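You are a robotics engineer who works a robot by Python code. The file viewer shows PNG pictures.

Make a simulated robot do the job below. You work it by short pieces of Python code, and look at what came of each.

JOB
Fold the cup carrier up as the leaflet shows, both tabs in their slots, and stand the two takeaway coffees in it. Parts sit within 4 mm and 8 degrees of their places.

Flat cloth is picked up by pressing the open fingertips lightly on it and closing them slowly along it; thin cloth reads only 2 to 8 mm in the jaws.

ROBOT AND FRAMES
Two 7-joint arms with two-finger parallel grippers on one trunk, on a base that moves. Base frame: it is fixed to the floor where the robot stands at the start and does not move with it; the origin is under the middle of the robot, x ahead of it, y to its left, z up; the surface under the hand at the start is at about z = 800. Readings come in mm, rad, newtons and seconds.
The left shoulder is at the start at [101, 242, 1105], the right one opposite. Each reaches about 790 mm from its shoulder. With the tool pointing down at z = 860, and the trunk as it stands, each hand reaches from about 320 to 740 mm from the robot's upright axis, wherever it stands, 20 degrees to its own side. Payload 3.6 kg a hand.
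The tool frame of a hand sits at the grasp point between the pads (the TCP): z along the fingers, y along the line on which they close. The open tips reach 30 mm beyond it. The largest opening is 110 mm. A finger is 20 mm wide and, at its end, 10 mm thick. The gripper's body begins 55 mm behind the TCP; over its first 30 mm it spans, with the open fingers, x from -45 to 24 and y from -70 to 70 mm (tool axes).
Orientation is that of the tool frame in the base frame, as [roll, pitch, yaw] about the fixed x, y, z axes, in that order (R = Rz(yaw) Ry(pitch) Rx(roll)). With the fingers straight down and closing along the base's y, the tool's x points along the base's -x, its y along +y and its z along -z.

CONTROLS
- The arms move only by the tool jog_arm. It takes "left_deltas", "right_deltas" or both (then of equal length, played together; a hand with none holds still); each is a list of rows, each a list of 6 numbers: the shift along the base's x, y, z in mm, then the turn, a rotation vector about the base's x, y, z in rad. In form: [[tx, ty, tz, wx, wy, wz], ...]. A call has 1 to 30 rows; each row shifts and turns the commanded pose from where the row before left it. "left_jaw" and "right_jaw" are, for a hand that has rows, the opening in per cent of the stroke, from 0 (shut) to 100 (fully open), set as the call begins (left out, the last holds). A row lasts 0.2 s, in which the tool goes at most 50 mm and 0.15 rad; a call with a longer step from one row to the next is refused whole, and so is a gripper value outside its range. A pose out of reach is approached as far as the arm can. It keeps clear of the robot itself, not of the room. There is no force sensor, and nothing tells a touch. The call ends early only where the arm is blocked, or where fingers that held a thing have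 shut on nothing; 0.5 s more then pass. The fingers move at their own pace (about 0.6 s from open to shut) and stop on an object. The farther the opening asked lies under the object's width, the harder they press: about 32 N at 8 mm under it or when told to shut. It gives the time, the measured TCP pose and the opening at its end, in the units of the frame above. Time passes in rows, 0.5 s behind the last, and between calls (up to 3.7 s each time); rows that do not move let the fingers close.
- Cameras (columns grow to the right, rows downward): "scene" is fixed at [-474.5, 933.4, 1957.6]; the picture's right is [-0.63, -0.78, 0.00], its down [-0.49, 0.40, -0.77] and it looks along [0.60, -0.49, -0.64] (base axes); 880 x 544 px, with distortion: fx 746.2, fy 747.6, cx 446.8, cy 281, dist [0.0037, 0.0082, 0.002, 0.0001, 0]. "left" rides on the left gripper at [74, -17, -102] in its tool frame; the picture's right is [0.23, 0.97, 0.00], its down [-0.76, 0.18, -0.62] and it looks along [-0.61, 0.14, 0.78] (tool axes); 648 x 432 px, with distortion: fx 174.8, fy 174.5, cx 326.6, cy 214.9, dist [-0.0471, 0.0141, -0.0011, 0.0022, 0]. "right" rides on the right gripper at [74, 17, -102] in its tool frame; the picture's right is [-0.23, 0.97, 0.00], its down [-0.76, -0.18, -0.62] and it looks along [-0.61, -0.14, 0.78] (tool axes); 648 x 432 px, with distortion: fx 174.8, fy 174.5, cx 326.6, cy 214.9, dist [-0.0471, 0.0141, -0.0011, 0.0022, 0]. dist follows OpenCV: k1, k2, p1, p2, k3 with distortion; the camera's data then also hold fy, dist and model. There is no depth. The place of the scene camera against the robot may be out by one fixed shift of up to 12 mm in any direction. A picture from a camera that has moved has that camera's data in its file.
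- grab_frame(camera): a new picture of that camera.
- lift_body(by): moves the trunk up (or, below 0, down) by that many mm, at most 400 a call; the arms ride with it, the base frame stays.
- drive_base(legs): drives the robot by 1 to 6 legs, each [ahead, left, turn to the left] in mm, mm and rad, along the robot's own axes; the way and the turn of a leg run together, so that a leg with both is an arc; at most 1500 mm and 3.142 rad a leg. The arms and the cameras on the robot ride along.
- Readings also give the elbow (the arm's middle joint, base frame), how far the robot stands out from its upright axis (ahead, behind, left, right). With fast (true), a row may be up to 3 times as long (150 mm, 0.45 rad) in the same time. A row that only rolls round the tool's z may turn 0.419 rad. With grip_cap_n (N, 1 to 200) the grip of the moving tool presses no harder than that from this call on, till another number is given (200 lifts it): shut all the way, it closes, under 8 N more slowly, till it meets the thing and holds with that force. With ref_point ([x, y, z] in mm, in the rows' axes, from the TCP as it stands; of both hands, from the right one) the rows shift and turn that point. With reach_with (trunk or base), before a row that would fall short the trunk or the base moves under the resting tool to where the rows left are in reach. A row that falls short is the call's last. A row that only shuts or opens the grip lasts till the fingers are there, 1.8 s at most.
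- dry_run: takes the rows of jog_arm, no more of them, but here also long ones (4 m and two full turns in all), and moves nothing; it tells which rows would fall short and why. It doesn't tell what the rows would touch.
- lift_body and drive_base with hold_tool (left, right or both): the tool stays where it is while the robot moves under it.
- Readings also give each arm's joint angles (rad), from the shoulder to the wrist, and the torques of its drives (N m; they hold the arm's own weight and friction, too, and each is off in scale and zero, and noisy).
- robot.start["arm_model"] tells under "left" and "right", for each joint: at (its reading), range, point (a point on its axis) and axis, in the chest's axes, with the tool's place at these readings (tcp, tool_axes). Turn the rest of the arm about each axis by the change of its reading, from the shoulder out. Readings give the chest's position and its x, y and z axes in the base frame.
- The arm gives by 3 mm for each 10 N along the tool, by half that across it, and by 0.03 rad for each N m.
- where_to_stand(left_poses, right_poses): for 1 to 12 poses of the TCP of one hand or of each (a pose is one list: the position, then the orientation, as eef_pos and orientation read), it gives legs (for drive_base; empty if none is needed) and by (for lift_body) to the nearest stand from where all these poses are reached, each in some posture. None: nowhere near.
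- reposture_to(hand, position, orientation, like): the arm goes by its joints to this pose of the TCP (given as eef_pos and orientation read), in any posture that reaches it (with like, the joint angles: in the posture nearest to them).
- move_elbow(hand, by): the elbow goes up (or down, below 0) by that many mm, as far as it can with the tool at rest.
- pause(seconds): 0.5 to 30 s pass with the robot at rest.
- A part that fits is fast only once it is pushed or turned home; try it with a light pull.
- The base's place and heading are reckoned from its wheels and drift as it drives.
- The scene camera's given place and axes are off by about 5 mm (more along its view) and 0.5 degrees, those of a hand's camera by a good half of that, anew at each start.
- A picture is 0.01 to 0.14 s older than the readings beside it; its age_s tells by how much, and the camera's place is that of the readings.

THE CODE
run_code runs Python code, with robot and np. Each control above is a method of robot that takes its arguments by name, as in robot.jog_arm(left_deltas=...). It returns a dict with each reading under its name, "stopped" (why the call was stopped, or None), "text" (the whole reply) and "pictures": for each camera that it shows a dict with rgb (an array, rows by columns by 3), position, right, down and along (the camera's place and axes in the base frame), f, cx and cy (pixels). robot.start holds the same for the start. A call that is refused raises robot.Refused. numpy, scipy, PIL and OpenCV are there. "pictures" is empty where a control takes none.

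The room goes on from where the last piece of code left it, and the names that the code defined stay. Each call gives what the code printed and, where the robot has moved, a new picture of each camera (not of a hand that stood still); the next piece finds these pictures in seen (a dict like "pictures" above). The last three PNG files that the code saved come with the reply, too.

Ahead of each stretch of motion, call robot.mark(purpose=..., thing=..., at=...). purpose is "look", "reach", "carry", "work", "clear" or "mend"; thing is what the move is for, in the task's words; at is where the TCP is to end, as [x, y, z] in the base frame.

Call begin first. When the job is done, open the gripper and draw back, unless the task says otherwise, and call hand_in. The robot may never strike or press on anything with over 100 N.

Request:
begin()

```text
The code runs in /workdir/runs/start0.
clock: 0.0
left_eef_pos: [363.4, 194.2, 1106.2]
left_orientation: [3.141, -0.002, -3.14]
left_gripper_width: 110.1
left_joint angles: [2.234, 0.869, -1.346, 2.189, -1.857, 2.325, -2.567]
left_joint torques: [9.76, -1.79, 4.92, -2.94, 0.02, 0.03, -0.06]
left_elbow: [300.6, 459.4, 1205.2]
right_eef_pos: [401.3, -92.6, 1093.3]
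right_orientation: [-3.14, -0.001, -3.141]
right_gripper_width: 109.8
right_joint angles: [2.351, 0.531, -1.588, 1.976, -1.682, 1.986, -2.342]
right_joint torques: [11.68, -0.15, 6.02, -2.48, 0.08, -0.06, -0.15]
right_elbow: [343.7, -374.0, 1256.7]
trunk travel left (down, up): [-222.0, 541.0]
robot x, y, heading: [-0.9, 1.5, 0.0]
stands out: [461.0, 270.0, 529.0, 432.0]
chest position: [81.6, -0.7, 1110.9]
chest axes: [[0.9741, 0.0, -0.2262], [0.0, 1.0, -0.0001], [0.2262, 0.0001, 0.9741]]
at 0 s; pictures: scene, right, left
```

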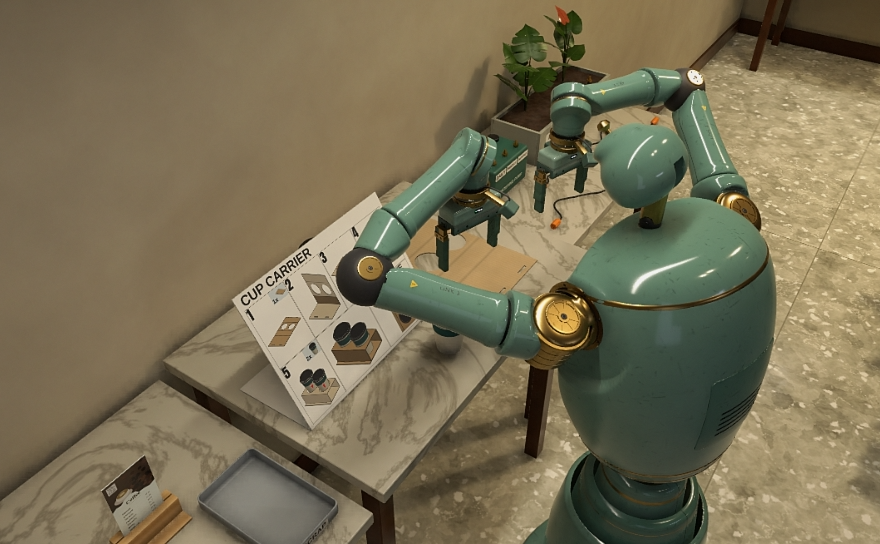

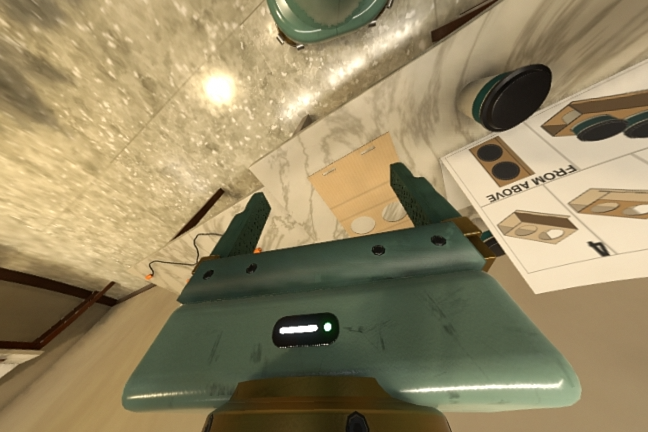

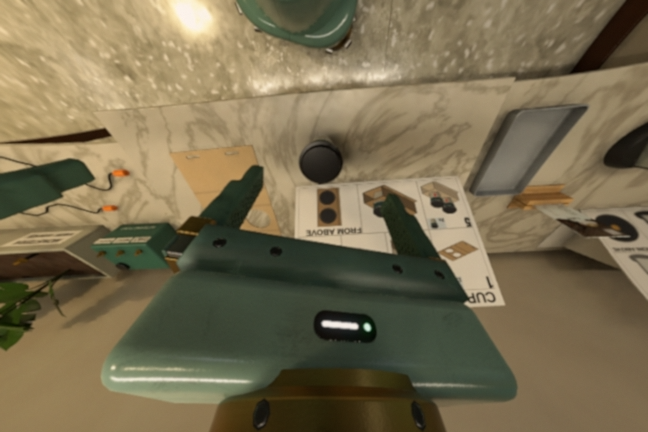

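```python
import cv2, json
from PIL import Image
print(robot.start.keys())
P=robot.start['pictures']
for k,v in P.items():
    print(k,{a:(b if a!='rgb' else b.shape) for a,b in v.items()})
print(robot.start['arm_model'])
def crop(img,box,s,name):
    im=Image.fromarray(img).crop(box); im=im.resize((int(im.width*s),int(im.height*s)),Image.LANCZOS); im.save(name); return im
crop(P['scene']['rgb'],(220,180,450,440),5,'a.png')
crop(P['right']['rgb'][::-1,::-1].copy(),(0,120,380,390),4,'b.png')
crop(P['left']['rgb'][::-1,::-1].copy(),(120,110,500,320),4,'c.png')
```

```text
dict_keys(['stopped', 'text', 'clock', 'left_eef_pos', 'left_orientation', 'left_gripper_width', 'left_joint angles', 'left_joint torques', 'left_elbow', 'right_eef_pos', 'right_orientation', 'right_gripper_width', 'right_joint angles', 'right_joint torques', 'right_elbow', 'trunk travel left (down, up)', 'robot x, y, heading', 'stands out', 'chest position', 'chest axes', 'pictures', 'arm_model'])
scene {'position': array([-474.5,  933.4, 1957.6]), 'right': array([-0.6318, -0.7751,  0.    ]), 'down': array([-0.4932,  0.402 , -0.7715]), 'along': array([ 0.598 , -0.4874, -0.6363]), 'f': 746.2, 'cx': 446.8, 'cy': 281.0, 'fy': 747.6, 'dist': array([0.0037, 0.0082, 0.002 , 0.0001, 0.    ]), 'model': 'radial', 'age_s': 0.105, 'rgb': (544, 880, 3)}
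right {'position': array([ 328.5,  -76.4, 1196.2]), 'right': array([0.2271, 0.9739, 0.001 ]), 'down': array([ 0.7623, -0.1784,  0.6222]), 'along': array([ 0.6061, -0.1406, -0.7829]), 'f': 174.8, 'cx': 326.6, 'cy': 214.9, 'fy': 174.5, 'dist': array([-0.0471,  0.0141, -0.0011,  0.0022,  0.    ]), 'model': 'radial', 'age_s': 0.124, 'rgb': (432, 648, 3)}
left {'position': array([ 289.4,  179.1, 1208.8]), 'right': array([-2.293e-01,  9.734e-01, -6.000e-04]), 'down': array([0.7626, 0.18  , 0.6213]), 'along': array([ 0.6049,  0.1421, -0.7835]), 'f': 174.8, 'cx': 326.6, 'cy': 214.9, 'fy': 174.5, 'dist': array([-0.0471,  0.0141, -0.0011,  0.0022,  0.    ]), 'model': 'radial', 'age_s': 0.111, 'rgb': (432, 648, 3)}
{'left': {'at': [2.23455, 0.8697, -1.34565, 2.18794, -1.85668, 2.32513, -2.56668], 'range': [[-1.15192, 2.96706], [-0.40143, 2.56563], [-2.56563, 2.56563], [0.03491, 2.51327], [-2.86234, 2.86234], [-2.86234, 2.86234], [-3.00197, 3.00197]], 'point': [[19.3, 173.6, 0.2], [19.3, 241.6, 0.2], [66.8, 313.2, 37.4], [190.8, 461.7, 142.8], [217.1, 381.3, 189.5], [231.3, 194.2, 245.8], [243.7, 194.2, 192.2]], 'axis': [[0.0, -1.0, -0.0001], [-0.6165, -0.0001, 0.7873], [-0.5078, -0.7641, -0.3977], [0.7353, -0.144, -0.6623], [-0.0721, 0.955, -0.2877], [0.3442, 0.7283, 0.5926], [-0.2256, 0.0008, 0.9742]], 'slides': [False, False, False, False, False, False, False], 'tcp': [274.1, 194.1, 60.7], 'tool_axes': [[-0.9742, -0.0024, -0.2256], [-0.0022, 1.0, -0.0013], [0.2256, -0.0008, -0.9742]]}, 'right': {'at': [2.35078, 0.53075, -1.58842, 1.97519, -1.68337, 1.98618, -2.34171], 'range': [[-1.15192, 2.96706], [-0.40143, 2.56563], [-2.56563, 2.56563], [0.03491, 2.51327], [-2.86234, 2.86234], [-2.86234, 2.86234], [-3.00197, 3.00197]], 'point': [[19.3, -173.7, 0.1], [19.3, -241.8, 0.1], [76.7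, -289.2, 56.9], [221.3, -374.6, 199.5], [251.3, -286.8, 226.8], [271.1, -92.6, 242.0], [283.5, -92.6, 188.4]], 'axis': [[0.0, -1.0, -0.0001], [0.7037, 0.0, -0.7105], [0.6127, -0.5062, 0.6069], [-0.6973, 0.0151, 0.7166], [0.1009, 0.9919, 0.0773], [-0.4924, 0.6032, -0.6274], [0.2257, 0.0001, -0.9742]], 'slides': [False, False, False, False, False, False, False], 'tcp': [314.0, -92.6, 56.9], 'tool_axes': [[-0.9742, -0.0002, -0.2257], [-0.0002, 1.0, 0.0], [0.2257, 0.0001, -0.9742]]}}
at 0 s; pictures: a.png, b.png, c.png
```

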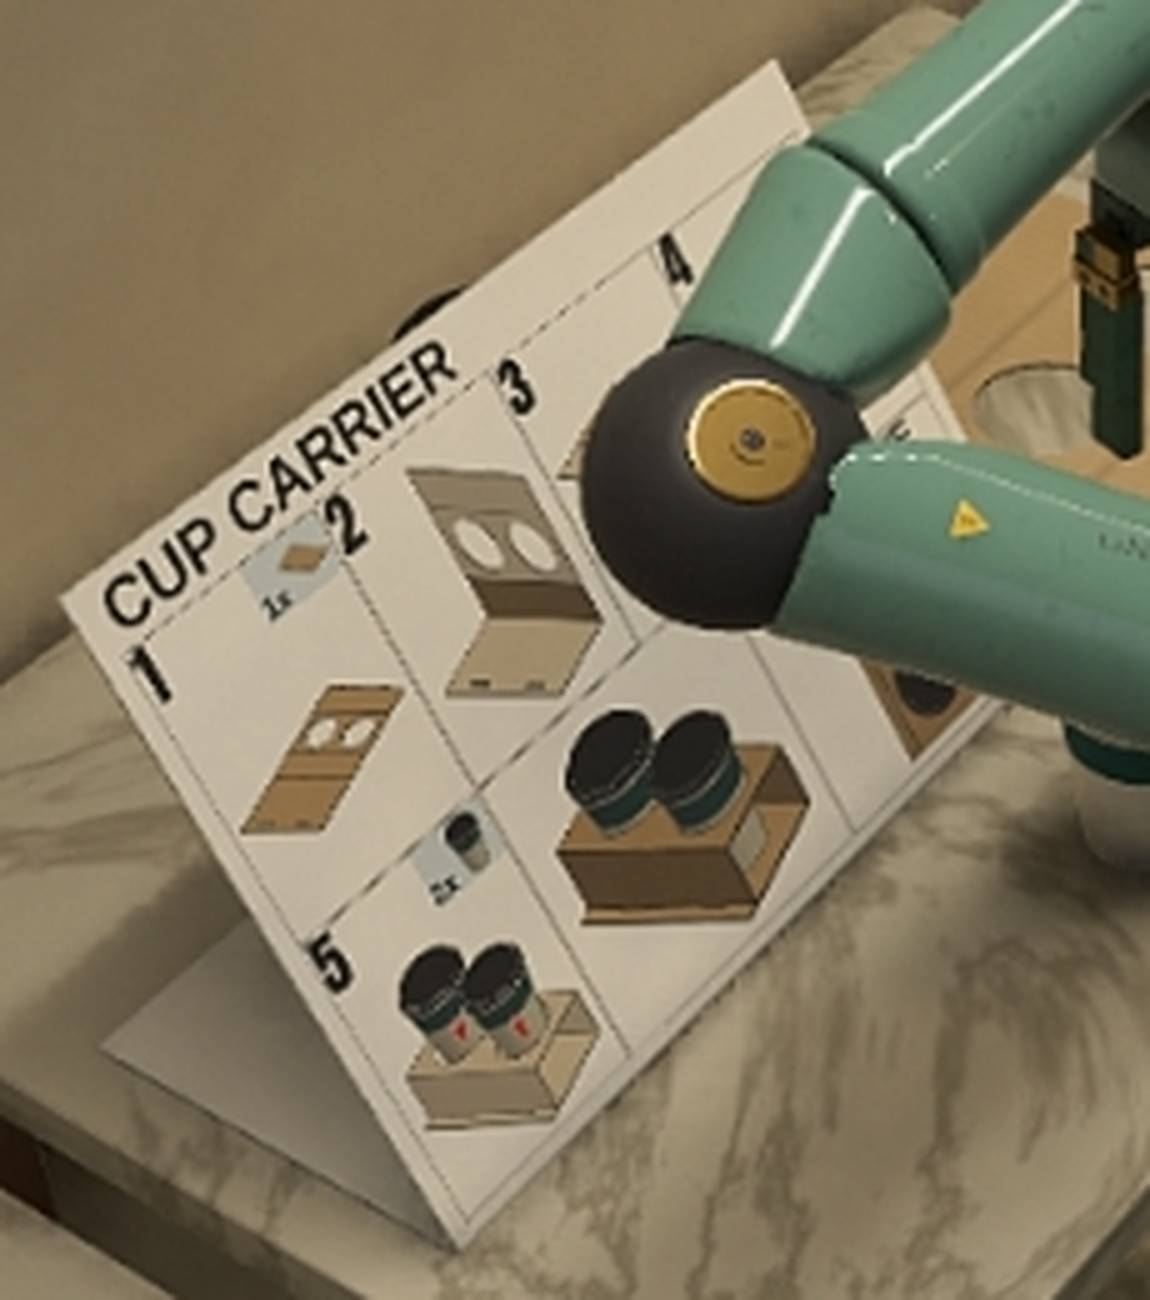

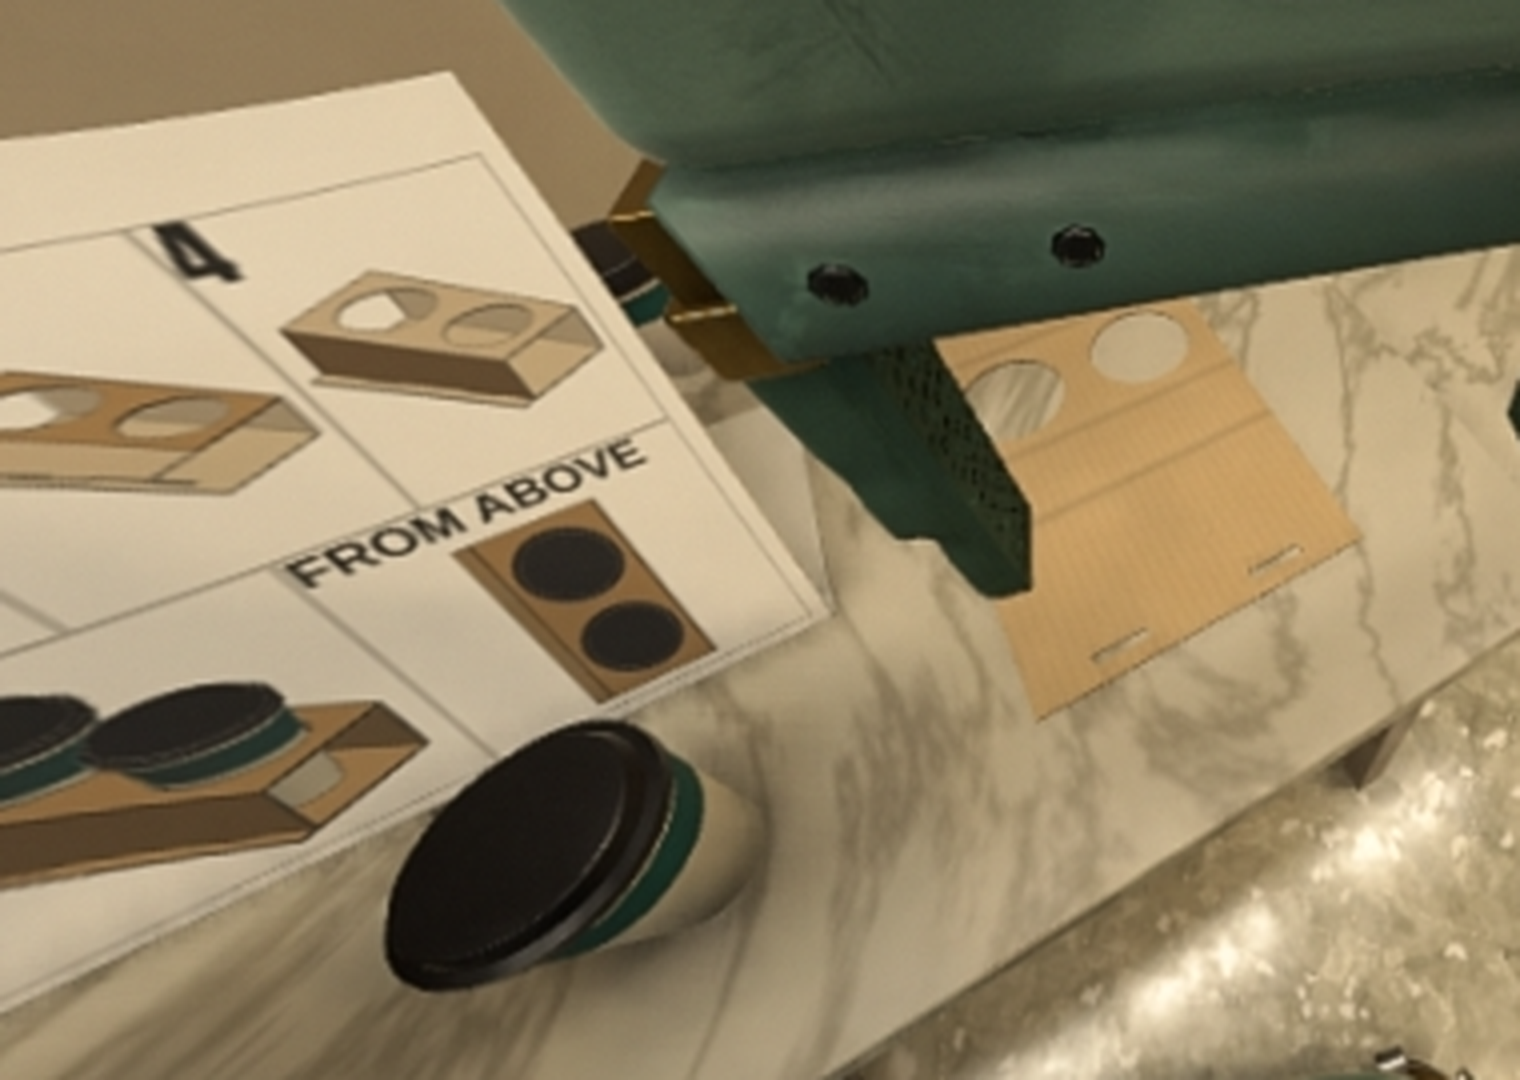

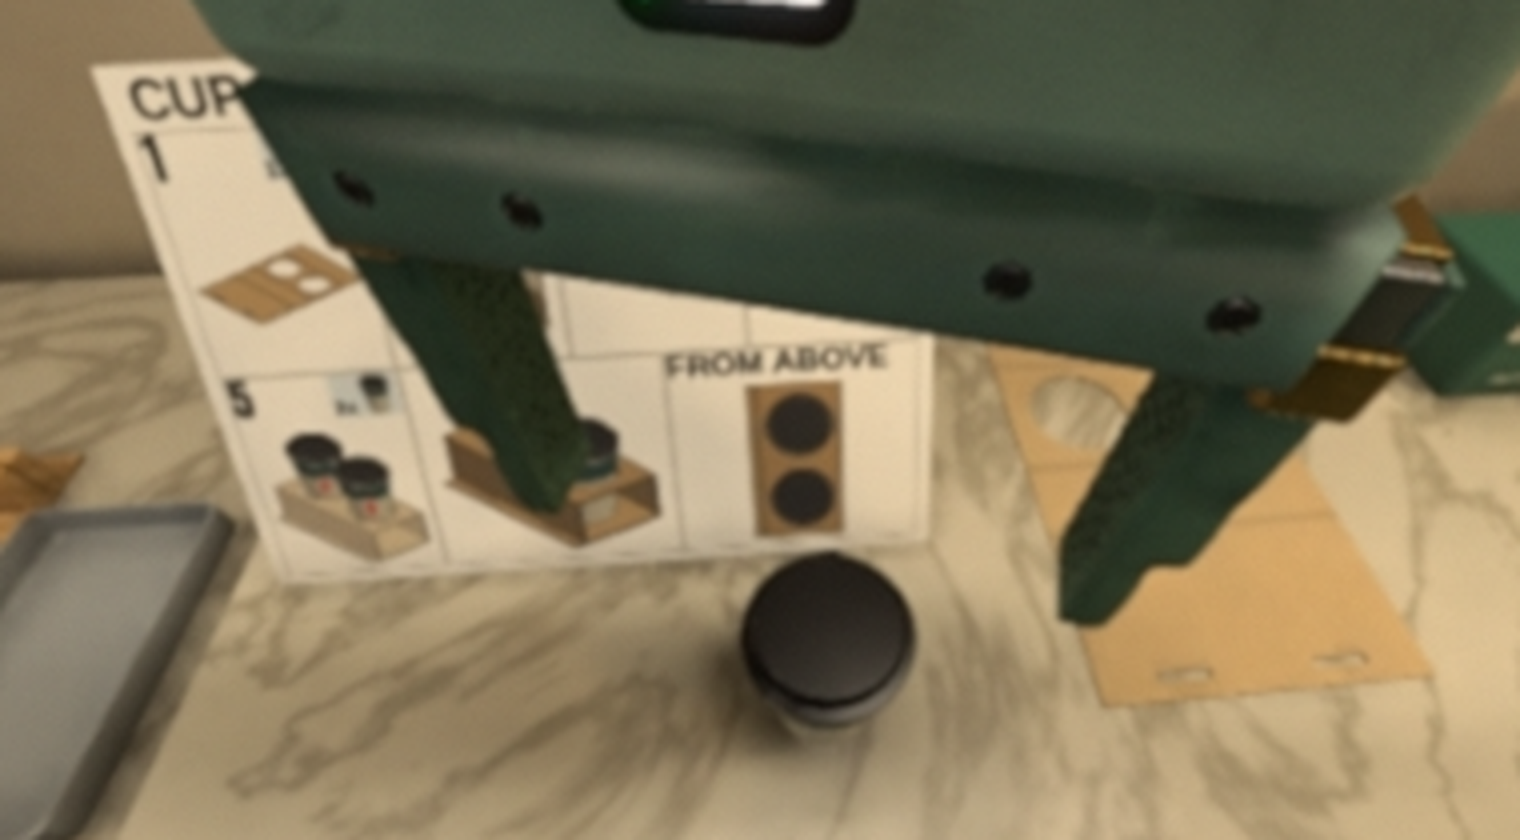

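```python
from scipy.spatial.transform import Rotation as Rot
def KD(c):
    return np.array([[c['f'],0,c['cx']],[0,c['fy'],c['cy']],[0,0,1.]]), np.array(c['dist'],float)
def Rcw(c):
    R=np.array([c['right'],c['down'],c['along']],float)
    u,s,vt=np.linalg.svd(R); return u@vt
def proj(c,X):
    X=np.atleast_2d(np.array(X,float)); K,D=KD(c)
    Xc=(X-np.array(c['position']))@Rcw(c).T
    z=np.maximum(Xc[:,2],1e-3)
    x=Xc[:,0]/z; y=Xc[:,1]/z; r2=x*x+y*y
    k1,k2,p1,p2,k3=D
    rad=1+k1*r2+k2*r2*r2+k3*r2**3
    xd=x*rad+2*p1*x*y+p2*(r2+2*x*x); yd=y*rad+p1*(r2+2*y*y)+2*p2*x*y
    uv=np.stack([K[0,0]*xd+K[0,2],K[1,1]*yd+K[1,2]],1)
    uv[(Xc[:,2]<1e-3)|(r2>9)]=-1e4
    return uv
def ray(c,uv):
    K,D=KD(c)
    p=cv2.undistortPointsIter(np.array(uv,float).reshape(-1,1,2),K,D,None,None,(cv2.TERM_CRITERIA_COUNT|cv2.TERM_CRITERIA_EPS,100,1e-9)).reshape(-1,2)
    d=np.c_[p,np.ones(len(p))]@Rcw(c); return d/np.linalg.norm(d,axis=1)[:,None]
def onz(c,uv,z):
    d=ray(c,uv); o=np.array(c['position']); t=(z-o[2])/d[:,2]; return o+d*t[:,None]
def tri(obs):
    A=np.zeros((3,3));b=np.zeros(3)
    for c,uv in obs:
        d=ray(c,[uv])[0]; M=np.eye(3)-np.outer(d,d); A+=M; b+=M@np.array(c['position'])
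    X=np.linalg.solve(A,b); return X,[np.round(proj(c,X)[0]-uv,1) for c,uv in obs]
def top(c,xr,yr,z,s=2,grid=50):
    xs=np.arange(xr[1],xr[0],-1/s); ys=np.arange(yr[1],yr[0],-1/s)
    X,Y=np.meshgrid(xs,ys,indexing='ij')
    uv=proj(c,np.stack([X.ravel(),Y.ravel(),np.full(X.size,z)],1)).astype(np.float32)
    im=cv2.remap(c['rgb'],uv[:,0].reshape(X.shape),uv[:,1].reshape(X.shape),cv2.INTER_CUBIC)
    if grid:
        ov=im.copy()
        for x in range(int(np.ceil(xr[0]/grid))*grid,xr[1],grid):
            r=int((xr[1]-x)*s); cv2.line(ov,(0,r),(im.shape[1],r),(0,0,255),1); cv2.putText(ov,str(x),(2,r-2),0,0.45,(255,0,0),1); cv2.putText(im,str(x),(2,r-2),0,0.45,(255,0,0),1)
        for y in range(int(np.ceil(yr[0]/grid))*grid,yr[1],grid):
            r=int((yr[1]-y)*s); cv2.line(ov,(r,0),(r,im.shape[0]),(0,0,255),1); cv2.putText(ov,str(y),(r+2,12),0,0.45,(255,0,0),1); cv2.putText(im,str(y),(r+2,12),0,0.45,(255,0,0),1)
        im=cv2.addWeighted(im,0.75,ov,0.25,0)
    return im
def save(im,n): Image.fromarray(im).save(n)
save(top(P['scene'],(200,1000),(-500,700),800,1.2,100),'a.png')
save(top(P['right'],(200,1000),(-500,700),800,1.2,100),'b.png')
save(top(P['left'],(200,1000),(-500,700),800,1.2,100),'c.png')
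```

```text
at 0 s; pictures: a.png, b.png, c.png
```

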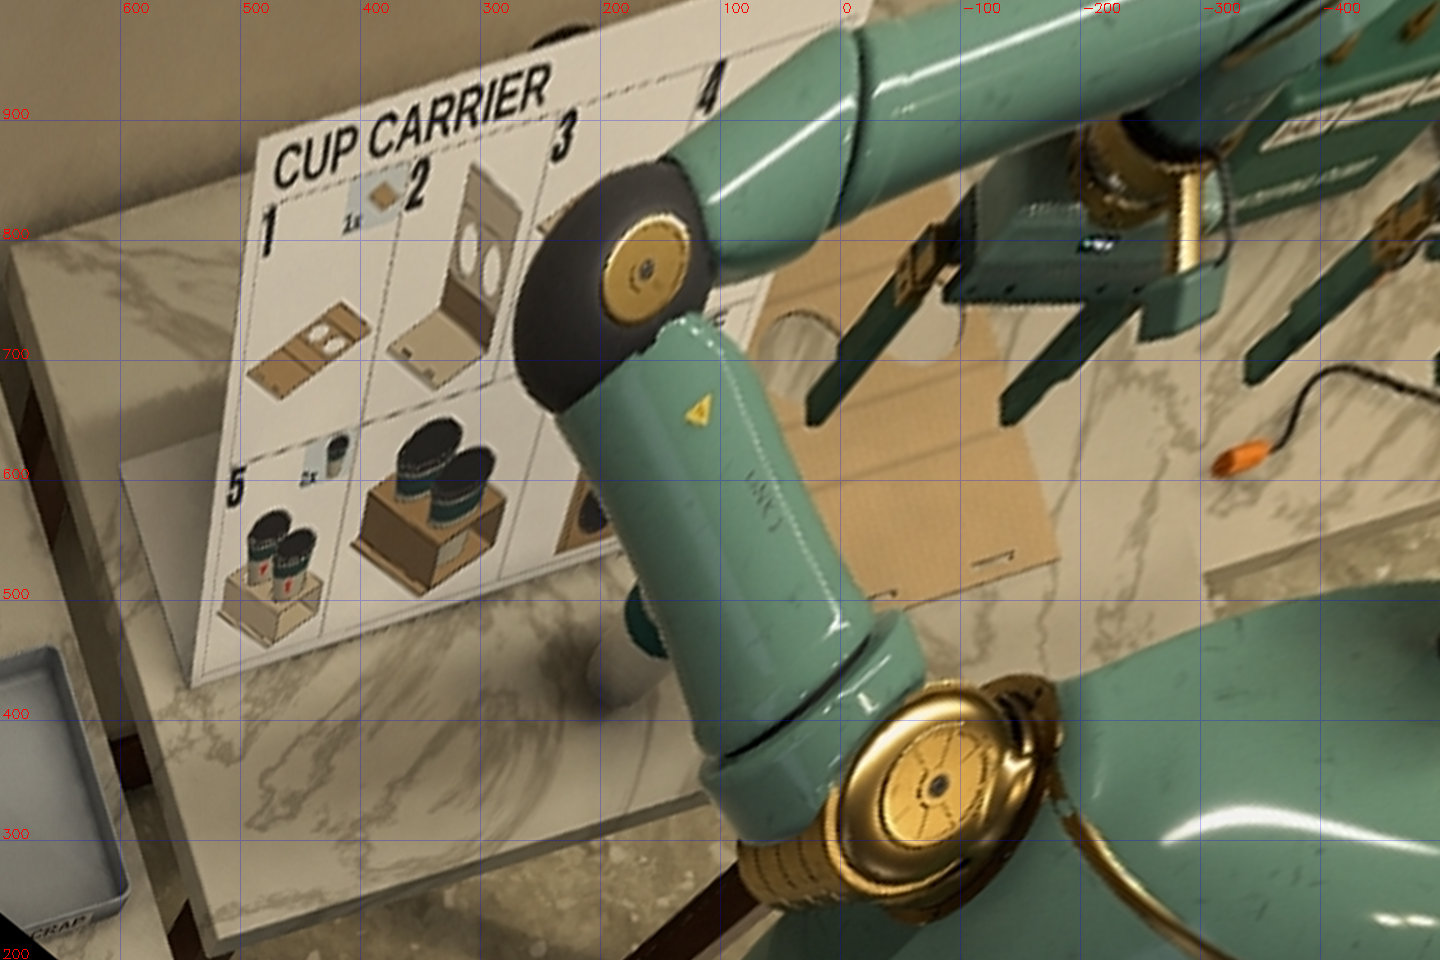

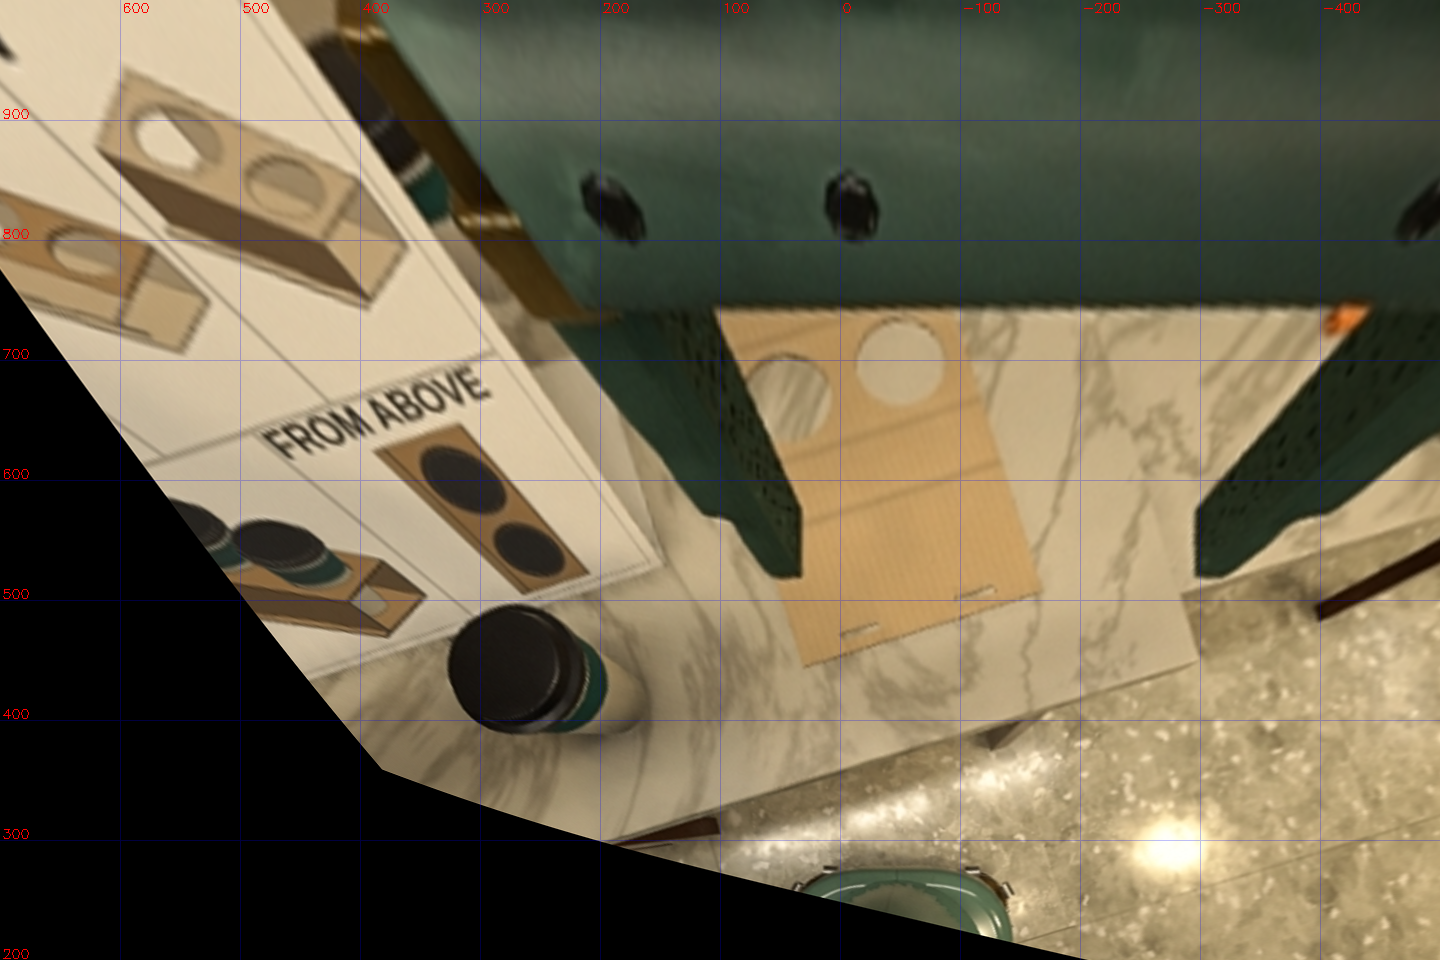

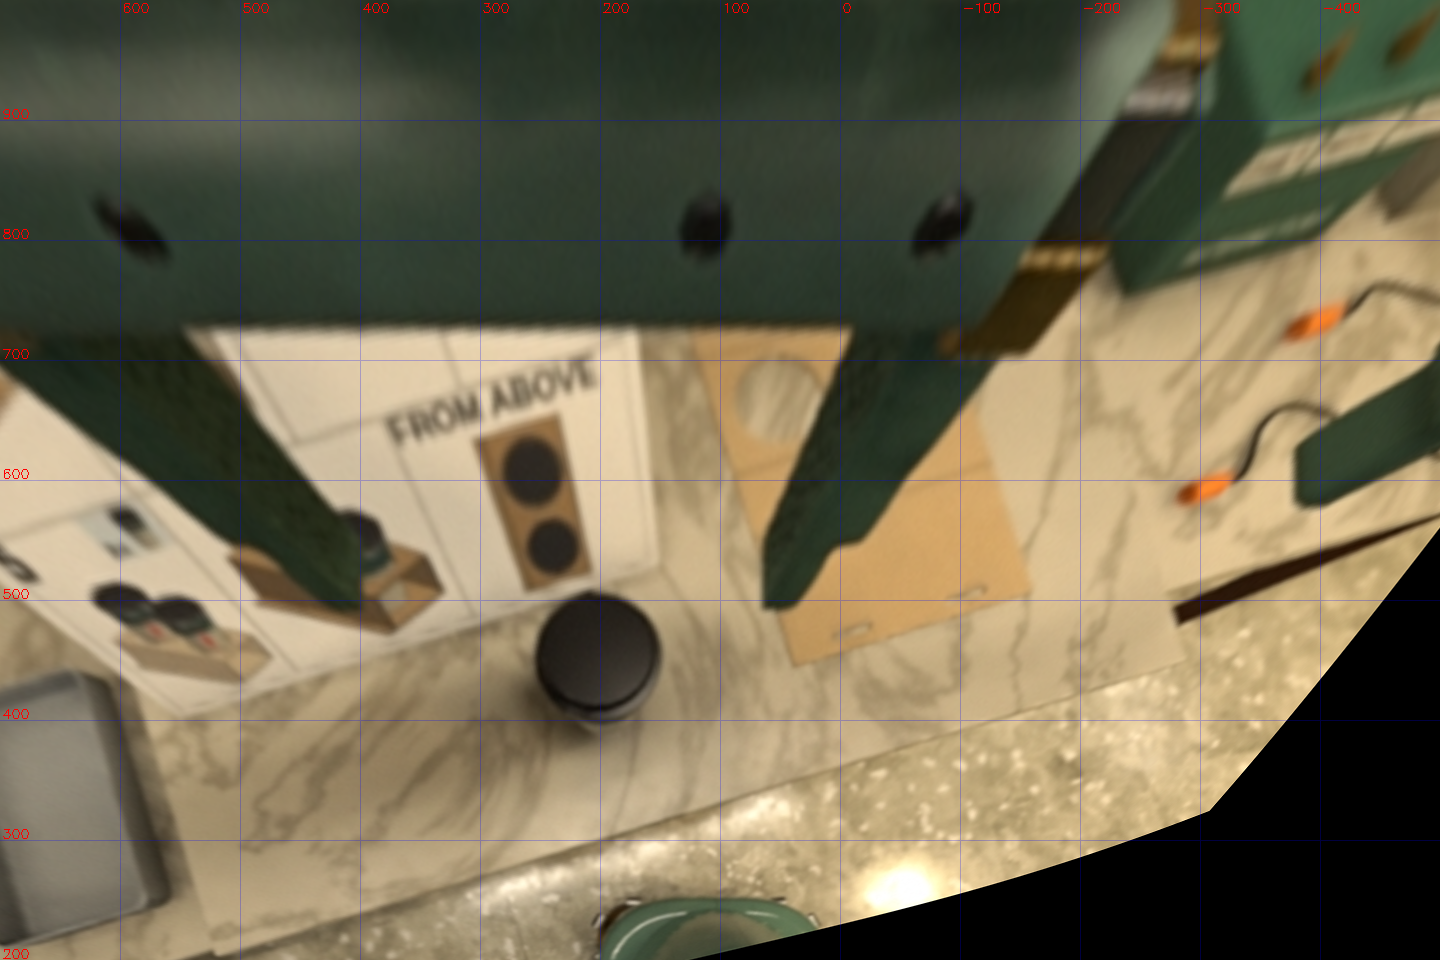

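```python
def grab(cam,n=6):
    ims=[]
    for i in range(n):
        r=robot.grab_frame(camera=cam); c=r['pictures'][cam]; ims.append(c['rgb'].astype(float))
    c=dict(c); c['rgb']=np.clip(np.mean(ims,0)+.5,0,255).astype(np.uint8); c['clock']=r.get('clock'); return c
A={k:grab(k) for k in ['scene','left','right']}
print([A[k]['clock'] for k in A])
def zoom(c,box,s,name=None,step=10):
    im=Image.fromarray(c['rgb']).crop(box); im=np.array(im.resize((int(im.width*s),int(im.height*s)),Image.BICUBIC))
    for u in range((box[0]//step+1)*step,box[2],step):
        x=int((u-box[0]+.5)*s); cv2.line(im,(x,0),(x,8),(255,0,0),1); cv2.putText(im,str(u),(x-12,20),0,0.4,(255,0,0),1)
    for v in range((box[1]//step+1)*step,box[3],step):
        y=int((v-box[1]+.5)*s); cv2.line(im,(0,y),(8,y),(255,0,0),1); cv2.putText(im,str(v),(10,y+4),0,0.4,(255,0,0),1)
    if name: save(im,name)
    return im
zoom(A['scene'],(390,190,560,310),8,'a.png')
zoom(A['right'],(290,120,460,250),8,'b.png')
zoom(A['left'],(160,125,330,245),8,'c.png')
```

```text
[None, None, None]
at 0 s; pictures: a.png, b.png, c.png
```

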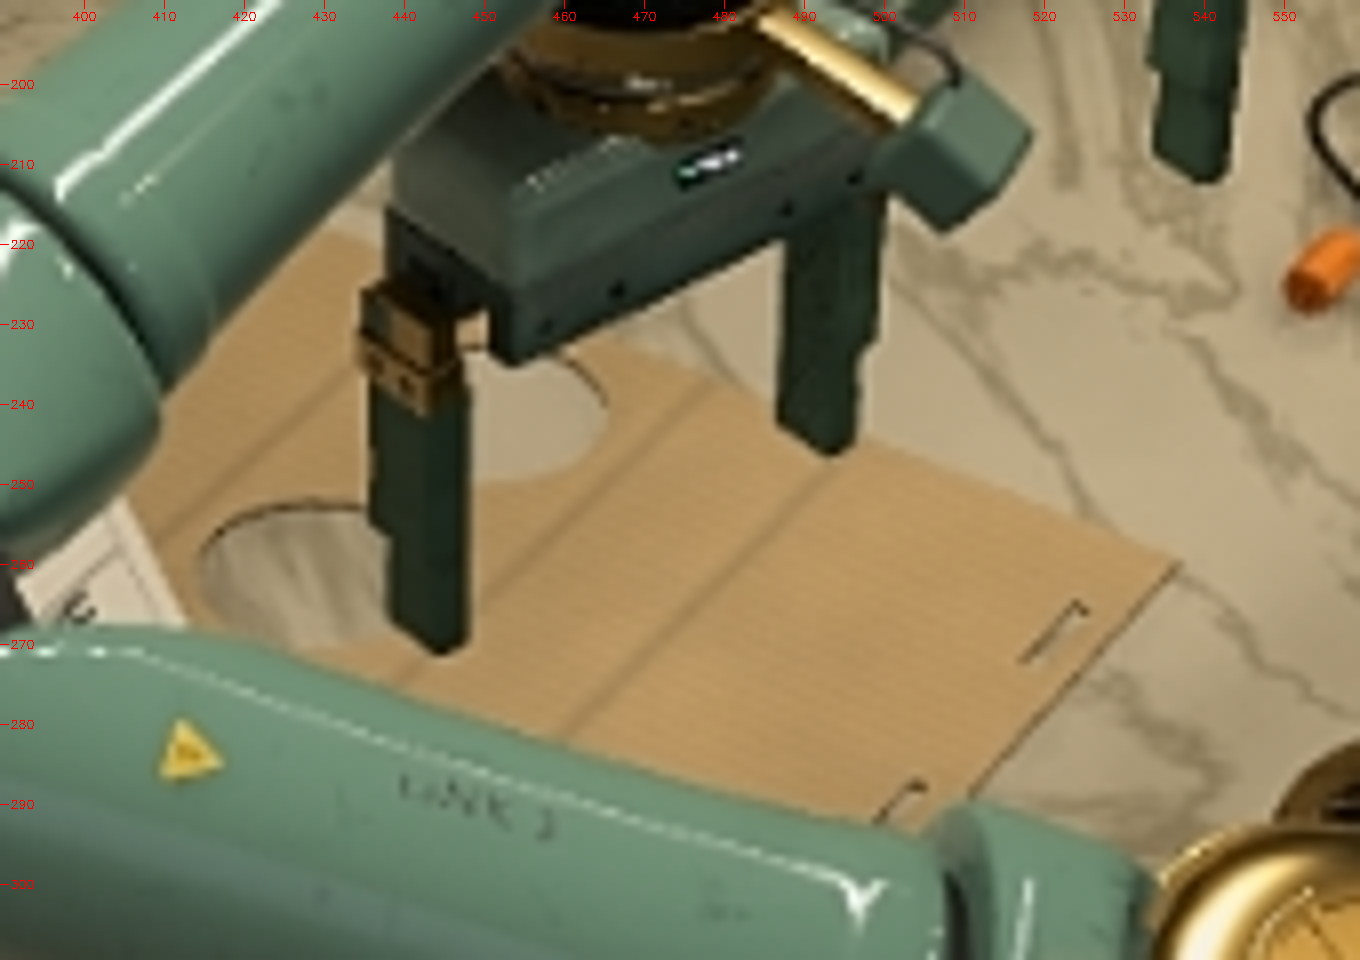

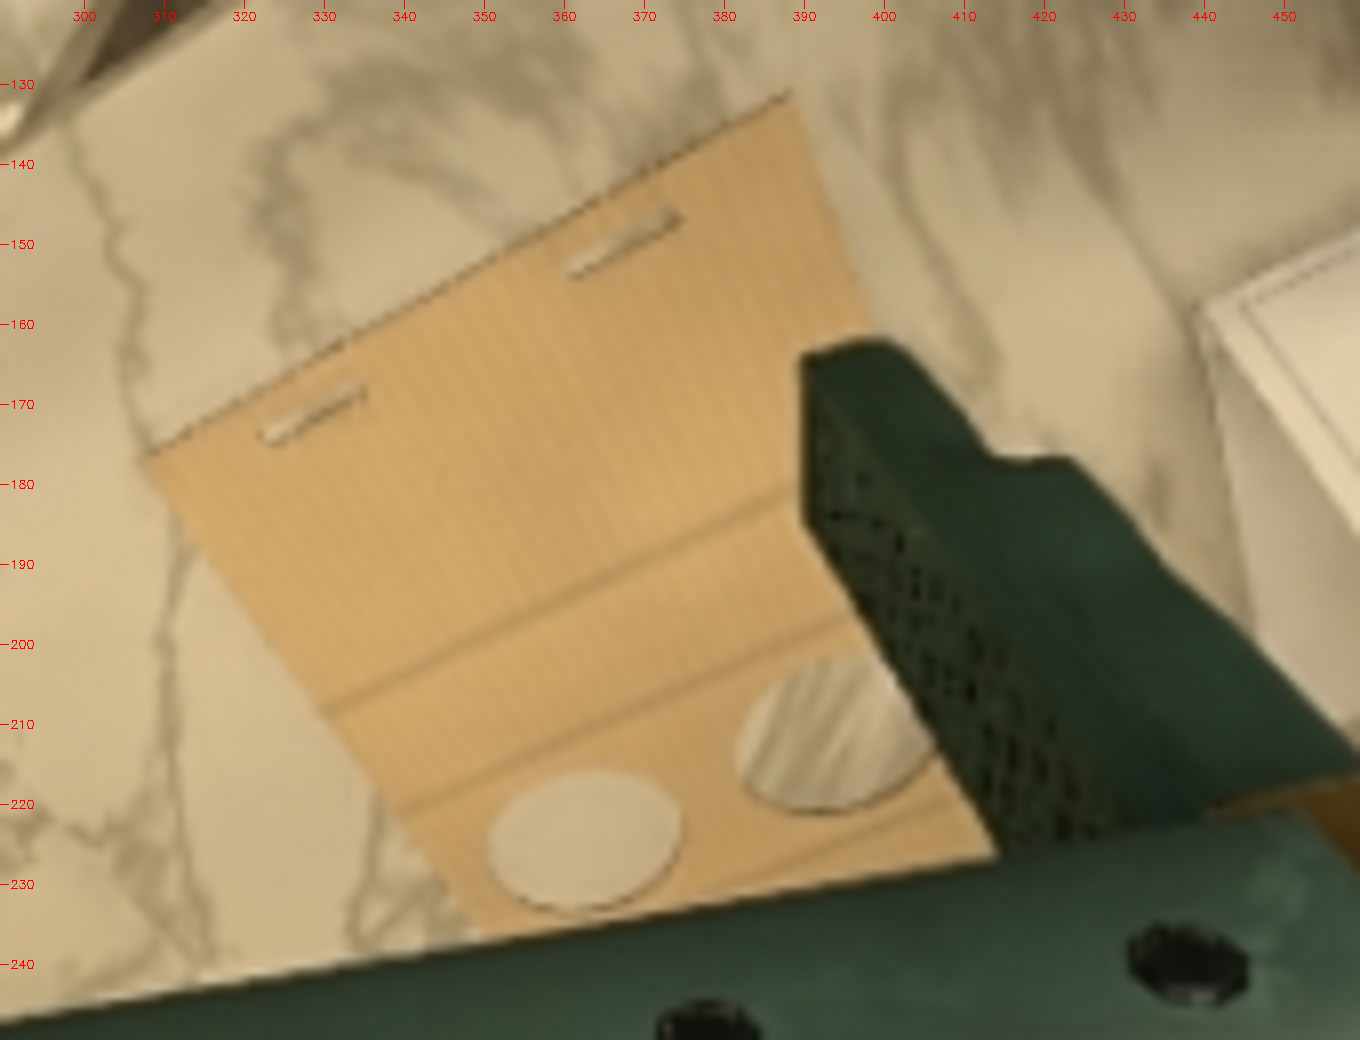

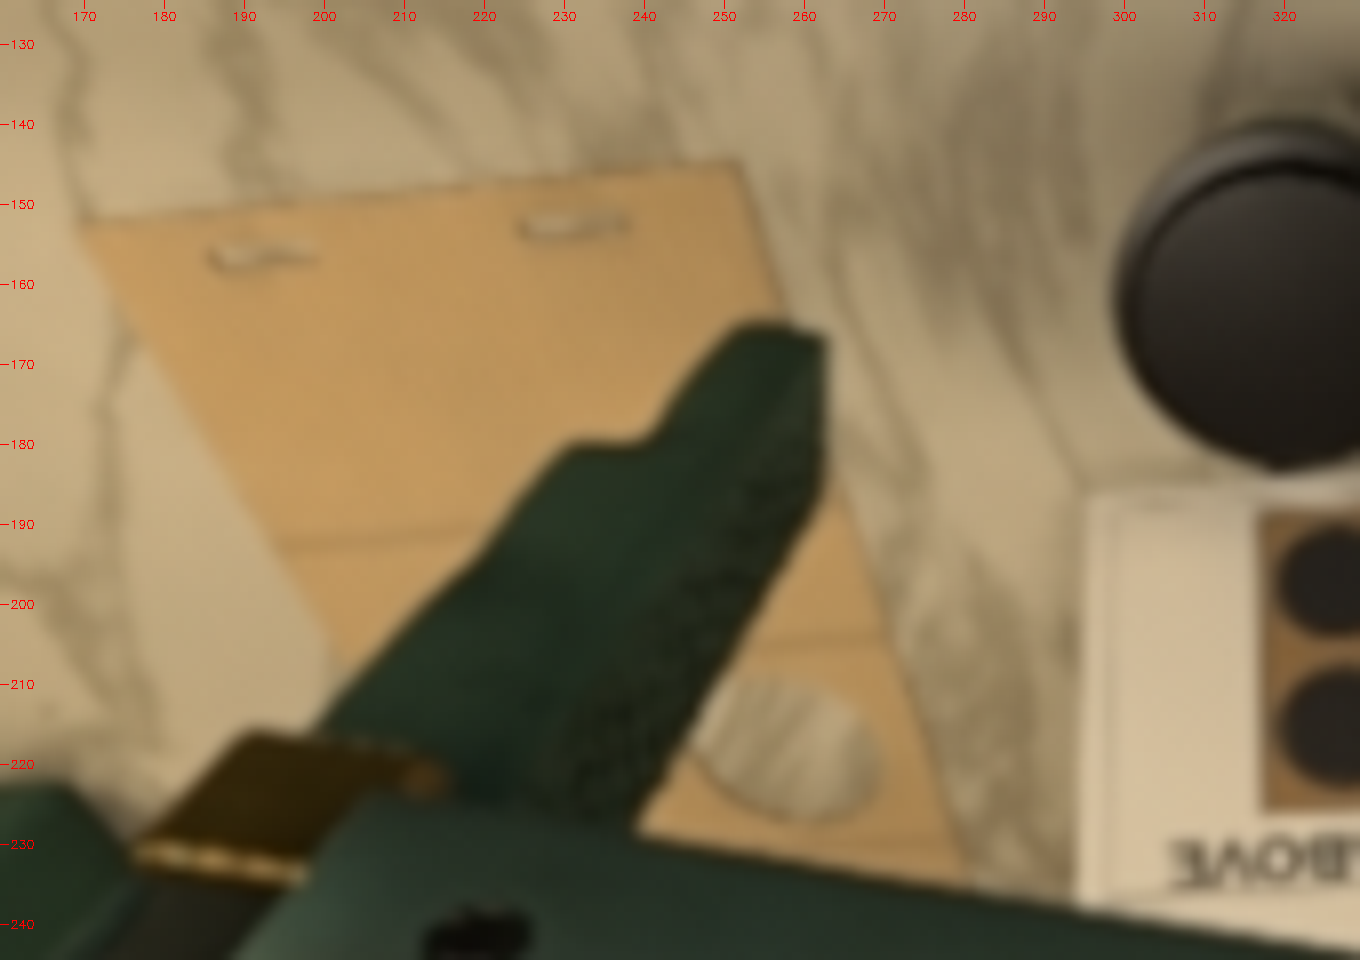

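```python
S,Rr,L=A['scene'],A['right'],A['left']
print(tri([(Rr,(306.7,177)),(L,(168.7,152.3))]), tri([(S,(537.3,260.3)),(Rr,(306.7,177)),(L,(168.7,152.3))]))
print(tri([(Rr,(388.3,130.8)),(L,(252,144.5))]))
print(tri([(Rr,(328.6,171.3)),(L,(192.3,156.7))]))
print(tri([(Rr,(367.3,150)),(L,(231,152.6))]))
TL=tri([(S,(232.2,299.5)),(L,(504.5,304.5))]);TR=tri([(S,(375,191.5)),(Rr,(535,293.5))]);BL=tri([(S,(311.5,429.5)),(L,(458,176))]);BR=tri([(Rr,(439.5,158)),(L,(295,186))])
print(TL,TR,BL,BR,sep='\n')
def rect(c,o,u,v,W,H,s=3,m=15):
    a,b=np.meshgrid(np.arange(-m,W+m,1/s),np.arange(-m,H+m,1/s))
    X=o+a.ravel()[:,None]*u+b.ravel()[:,None]*v
    uv=proj(c,X).astype(np.float32)
    return cv2.remap(c['rgb'],uv[:,0].reshape(a.shape),uv[:,1].reshape(a.shape),cv2.INTER_CUBIC)
u=TR[0]-TL[0];W=np.linalg.norm(u);u/=W;v=BL[0]-TL[0];H=np.linalg.norm(v);v/=H
print(W,H)
LF=(TL[0],u,v,W,H)
save(rect(S,*LF),'a.png');save(rect(Rr,*LF),'b.png')
```

```text
(array([ 513.80236239, -171.68793908,  785.37415869]), [array([0., 0.]), array([-0., -0.])]) (array([ 505.58917384, -159.83476618,  814.32971694]), [array([1.7, 4.2]), array([2.6, 1.4]), array([-4.6,  1.8])])
(array([448.30204919,  34.68278939, 786.22021307]), [array([0.1, 0.3]), array([-0. , -0.3])])
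(array([ 510.73241528, -113.26166026,  788.02250147]), [array([0.1, 0.2]), array([-0. , -0.2])])
(array([478.18279087, -14.77248267, 790.2509774 ]), [array([0. , 0.1]), array([-0. , -0.1])])
(array([ 549.62761208,  592.39257864, 1068.70343698]), [array([2.1, 5.9]), array([-0. ,  6.1])])
(array([ 678.94239579,  191.5604947 , 1069.88785024]), [array([0.9, 5.3]), array([2.2, 7.7])])
(array([405.70999587, 545.42066366, 815.3806718 ]), [array([3. , 2.7]), array([0.1, 3.1])])
(array([531.51423504, 149.11182312, 796.36943742]), [array([-0. , -0.1]), array([-0. ,  0.1])])
421.1770122388441 295.1119523348414
at 0 s; pictures: a.png, b.png
```

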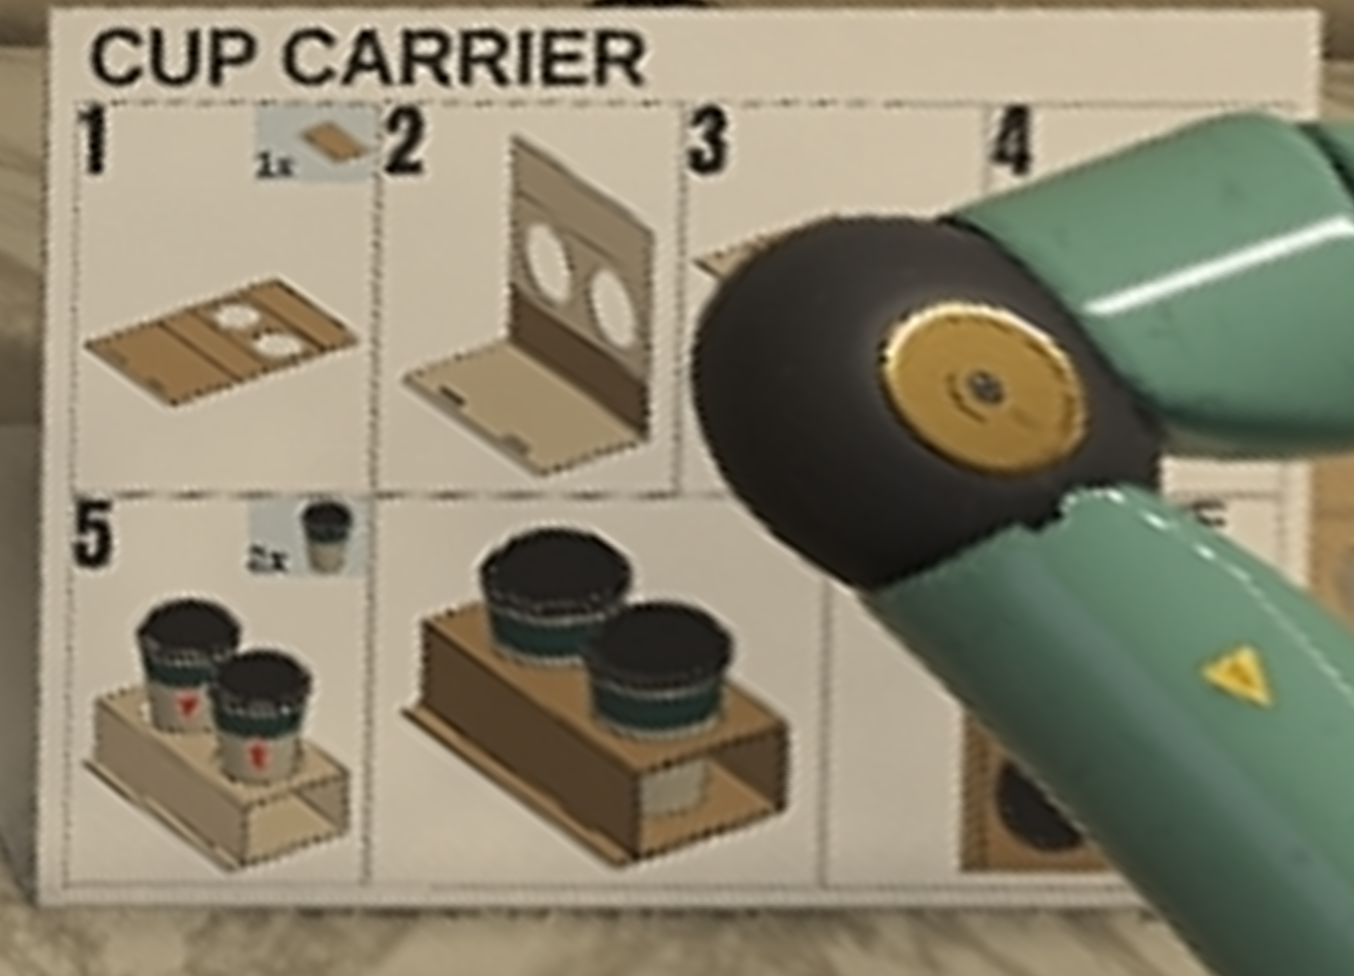

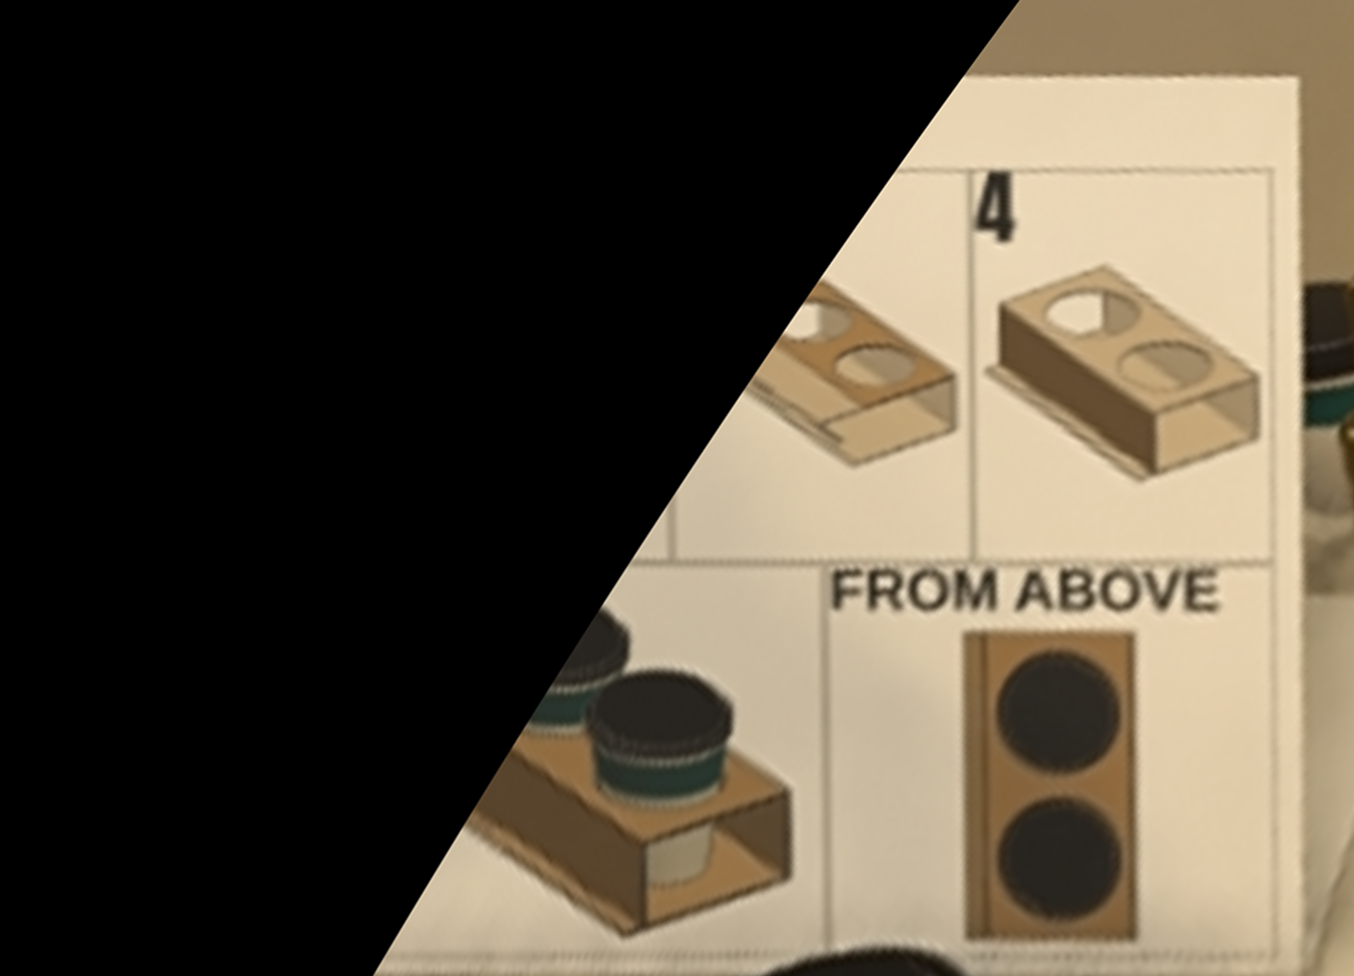

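```python
zoom(A['scene'],(420,70,630,280),6,'a.png')
zoom(A['left'],(0,100,220,300),6,'b.png')
zoom(A['right'],(420,40,580,280),5,'c.png')
```

```text
at 0 s; pictures: a.png, b.png, c.png
```

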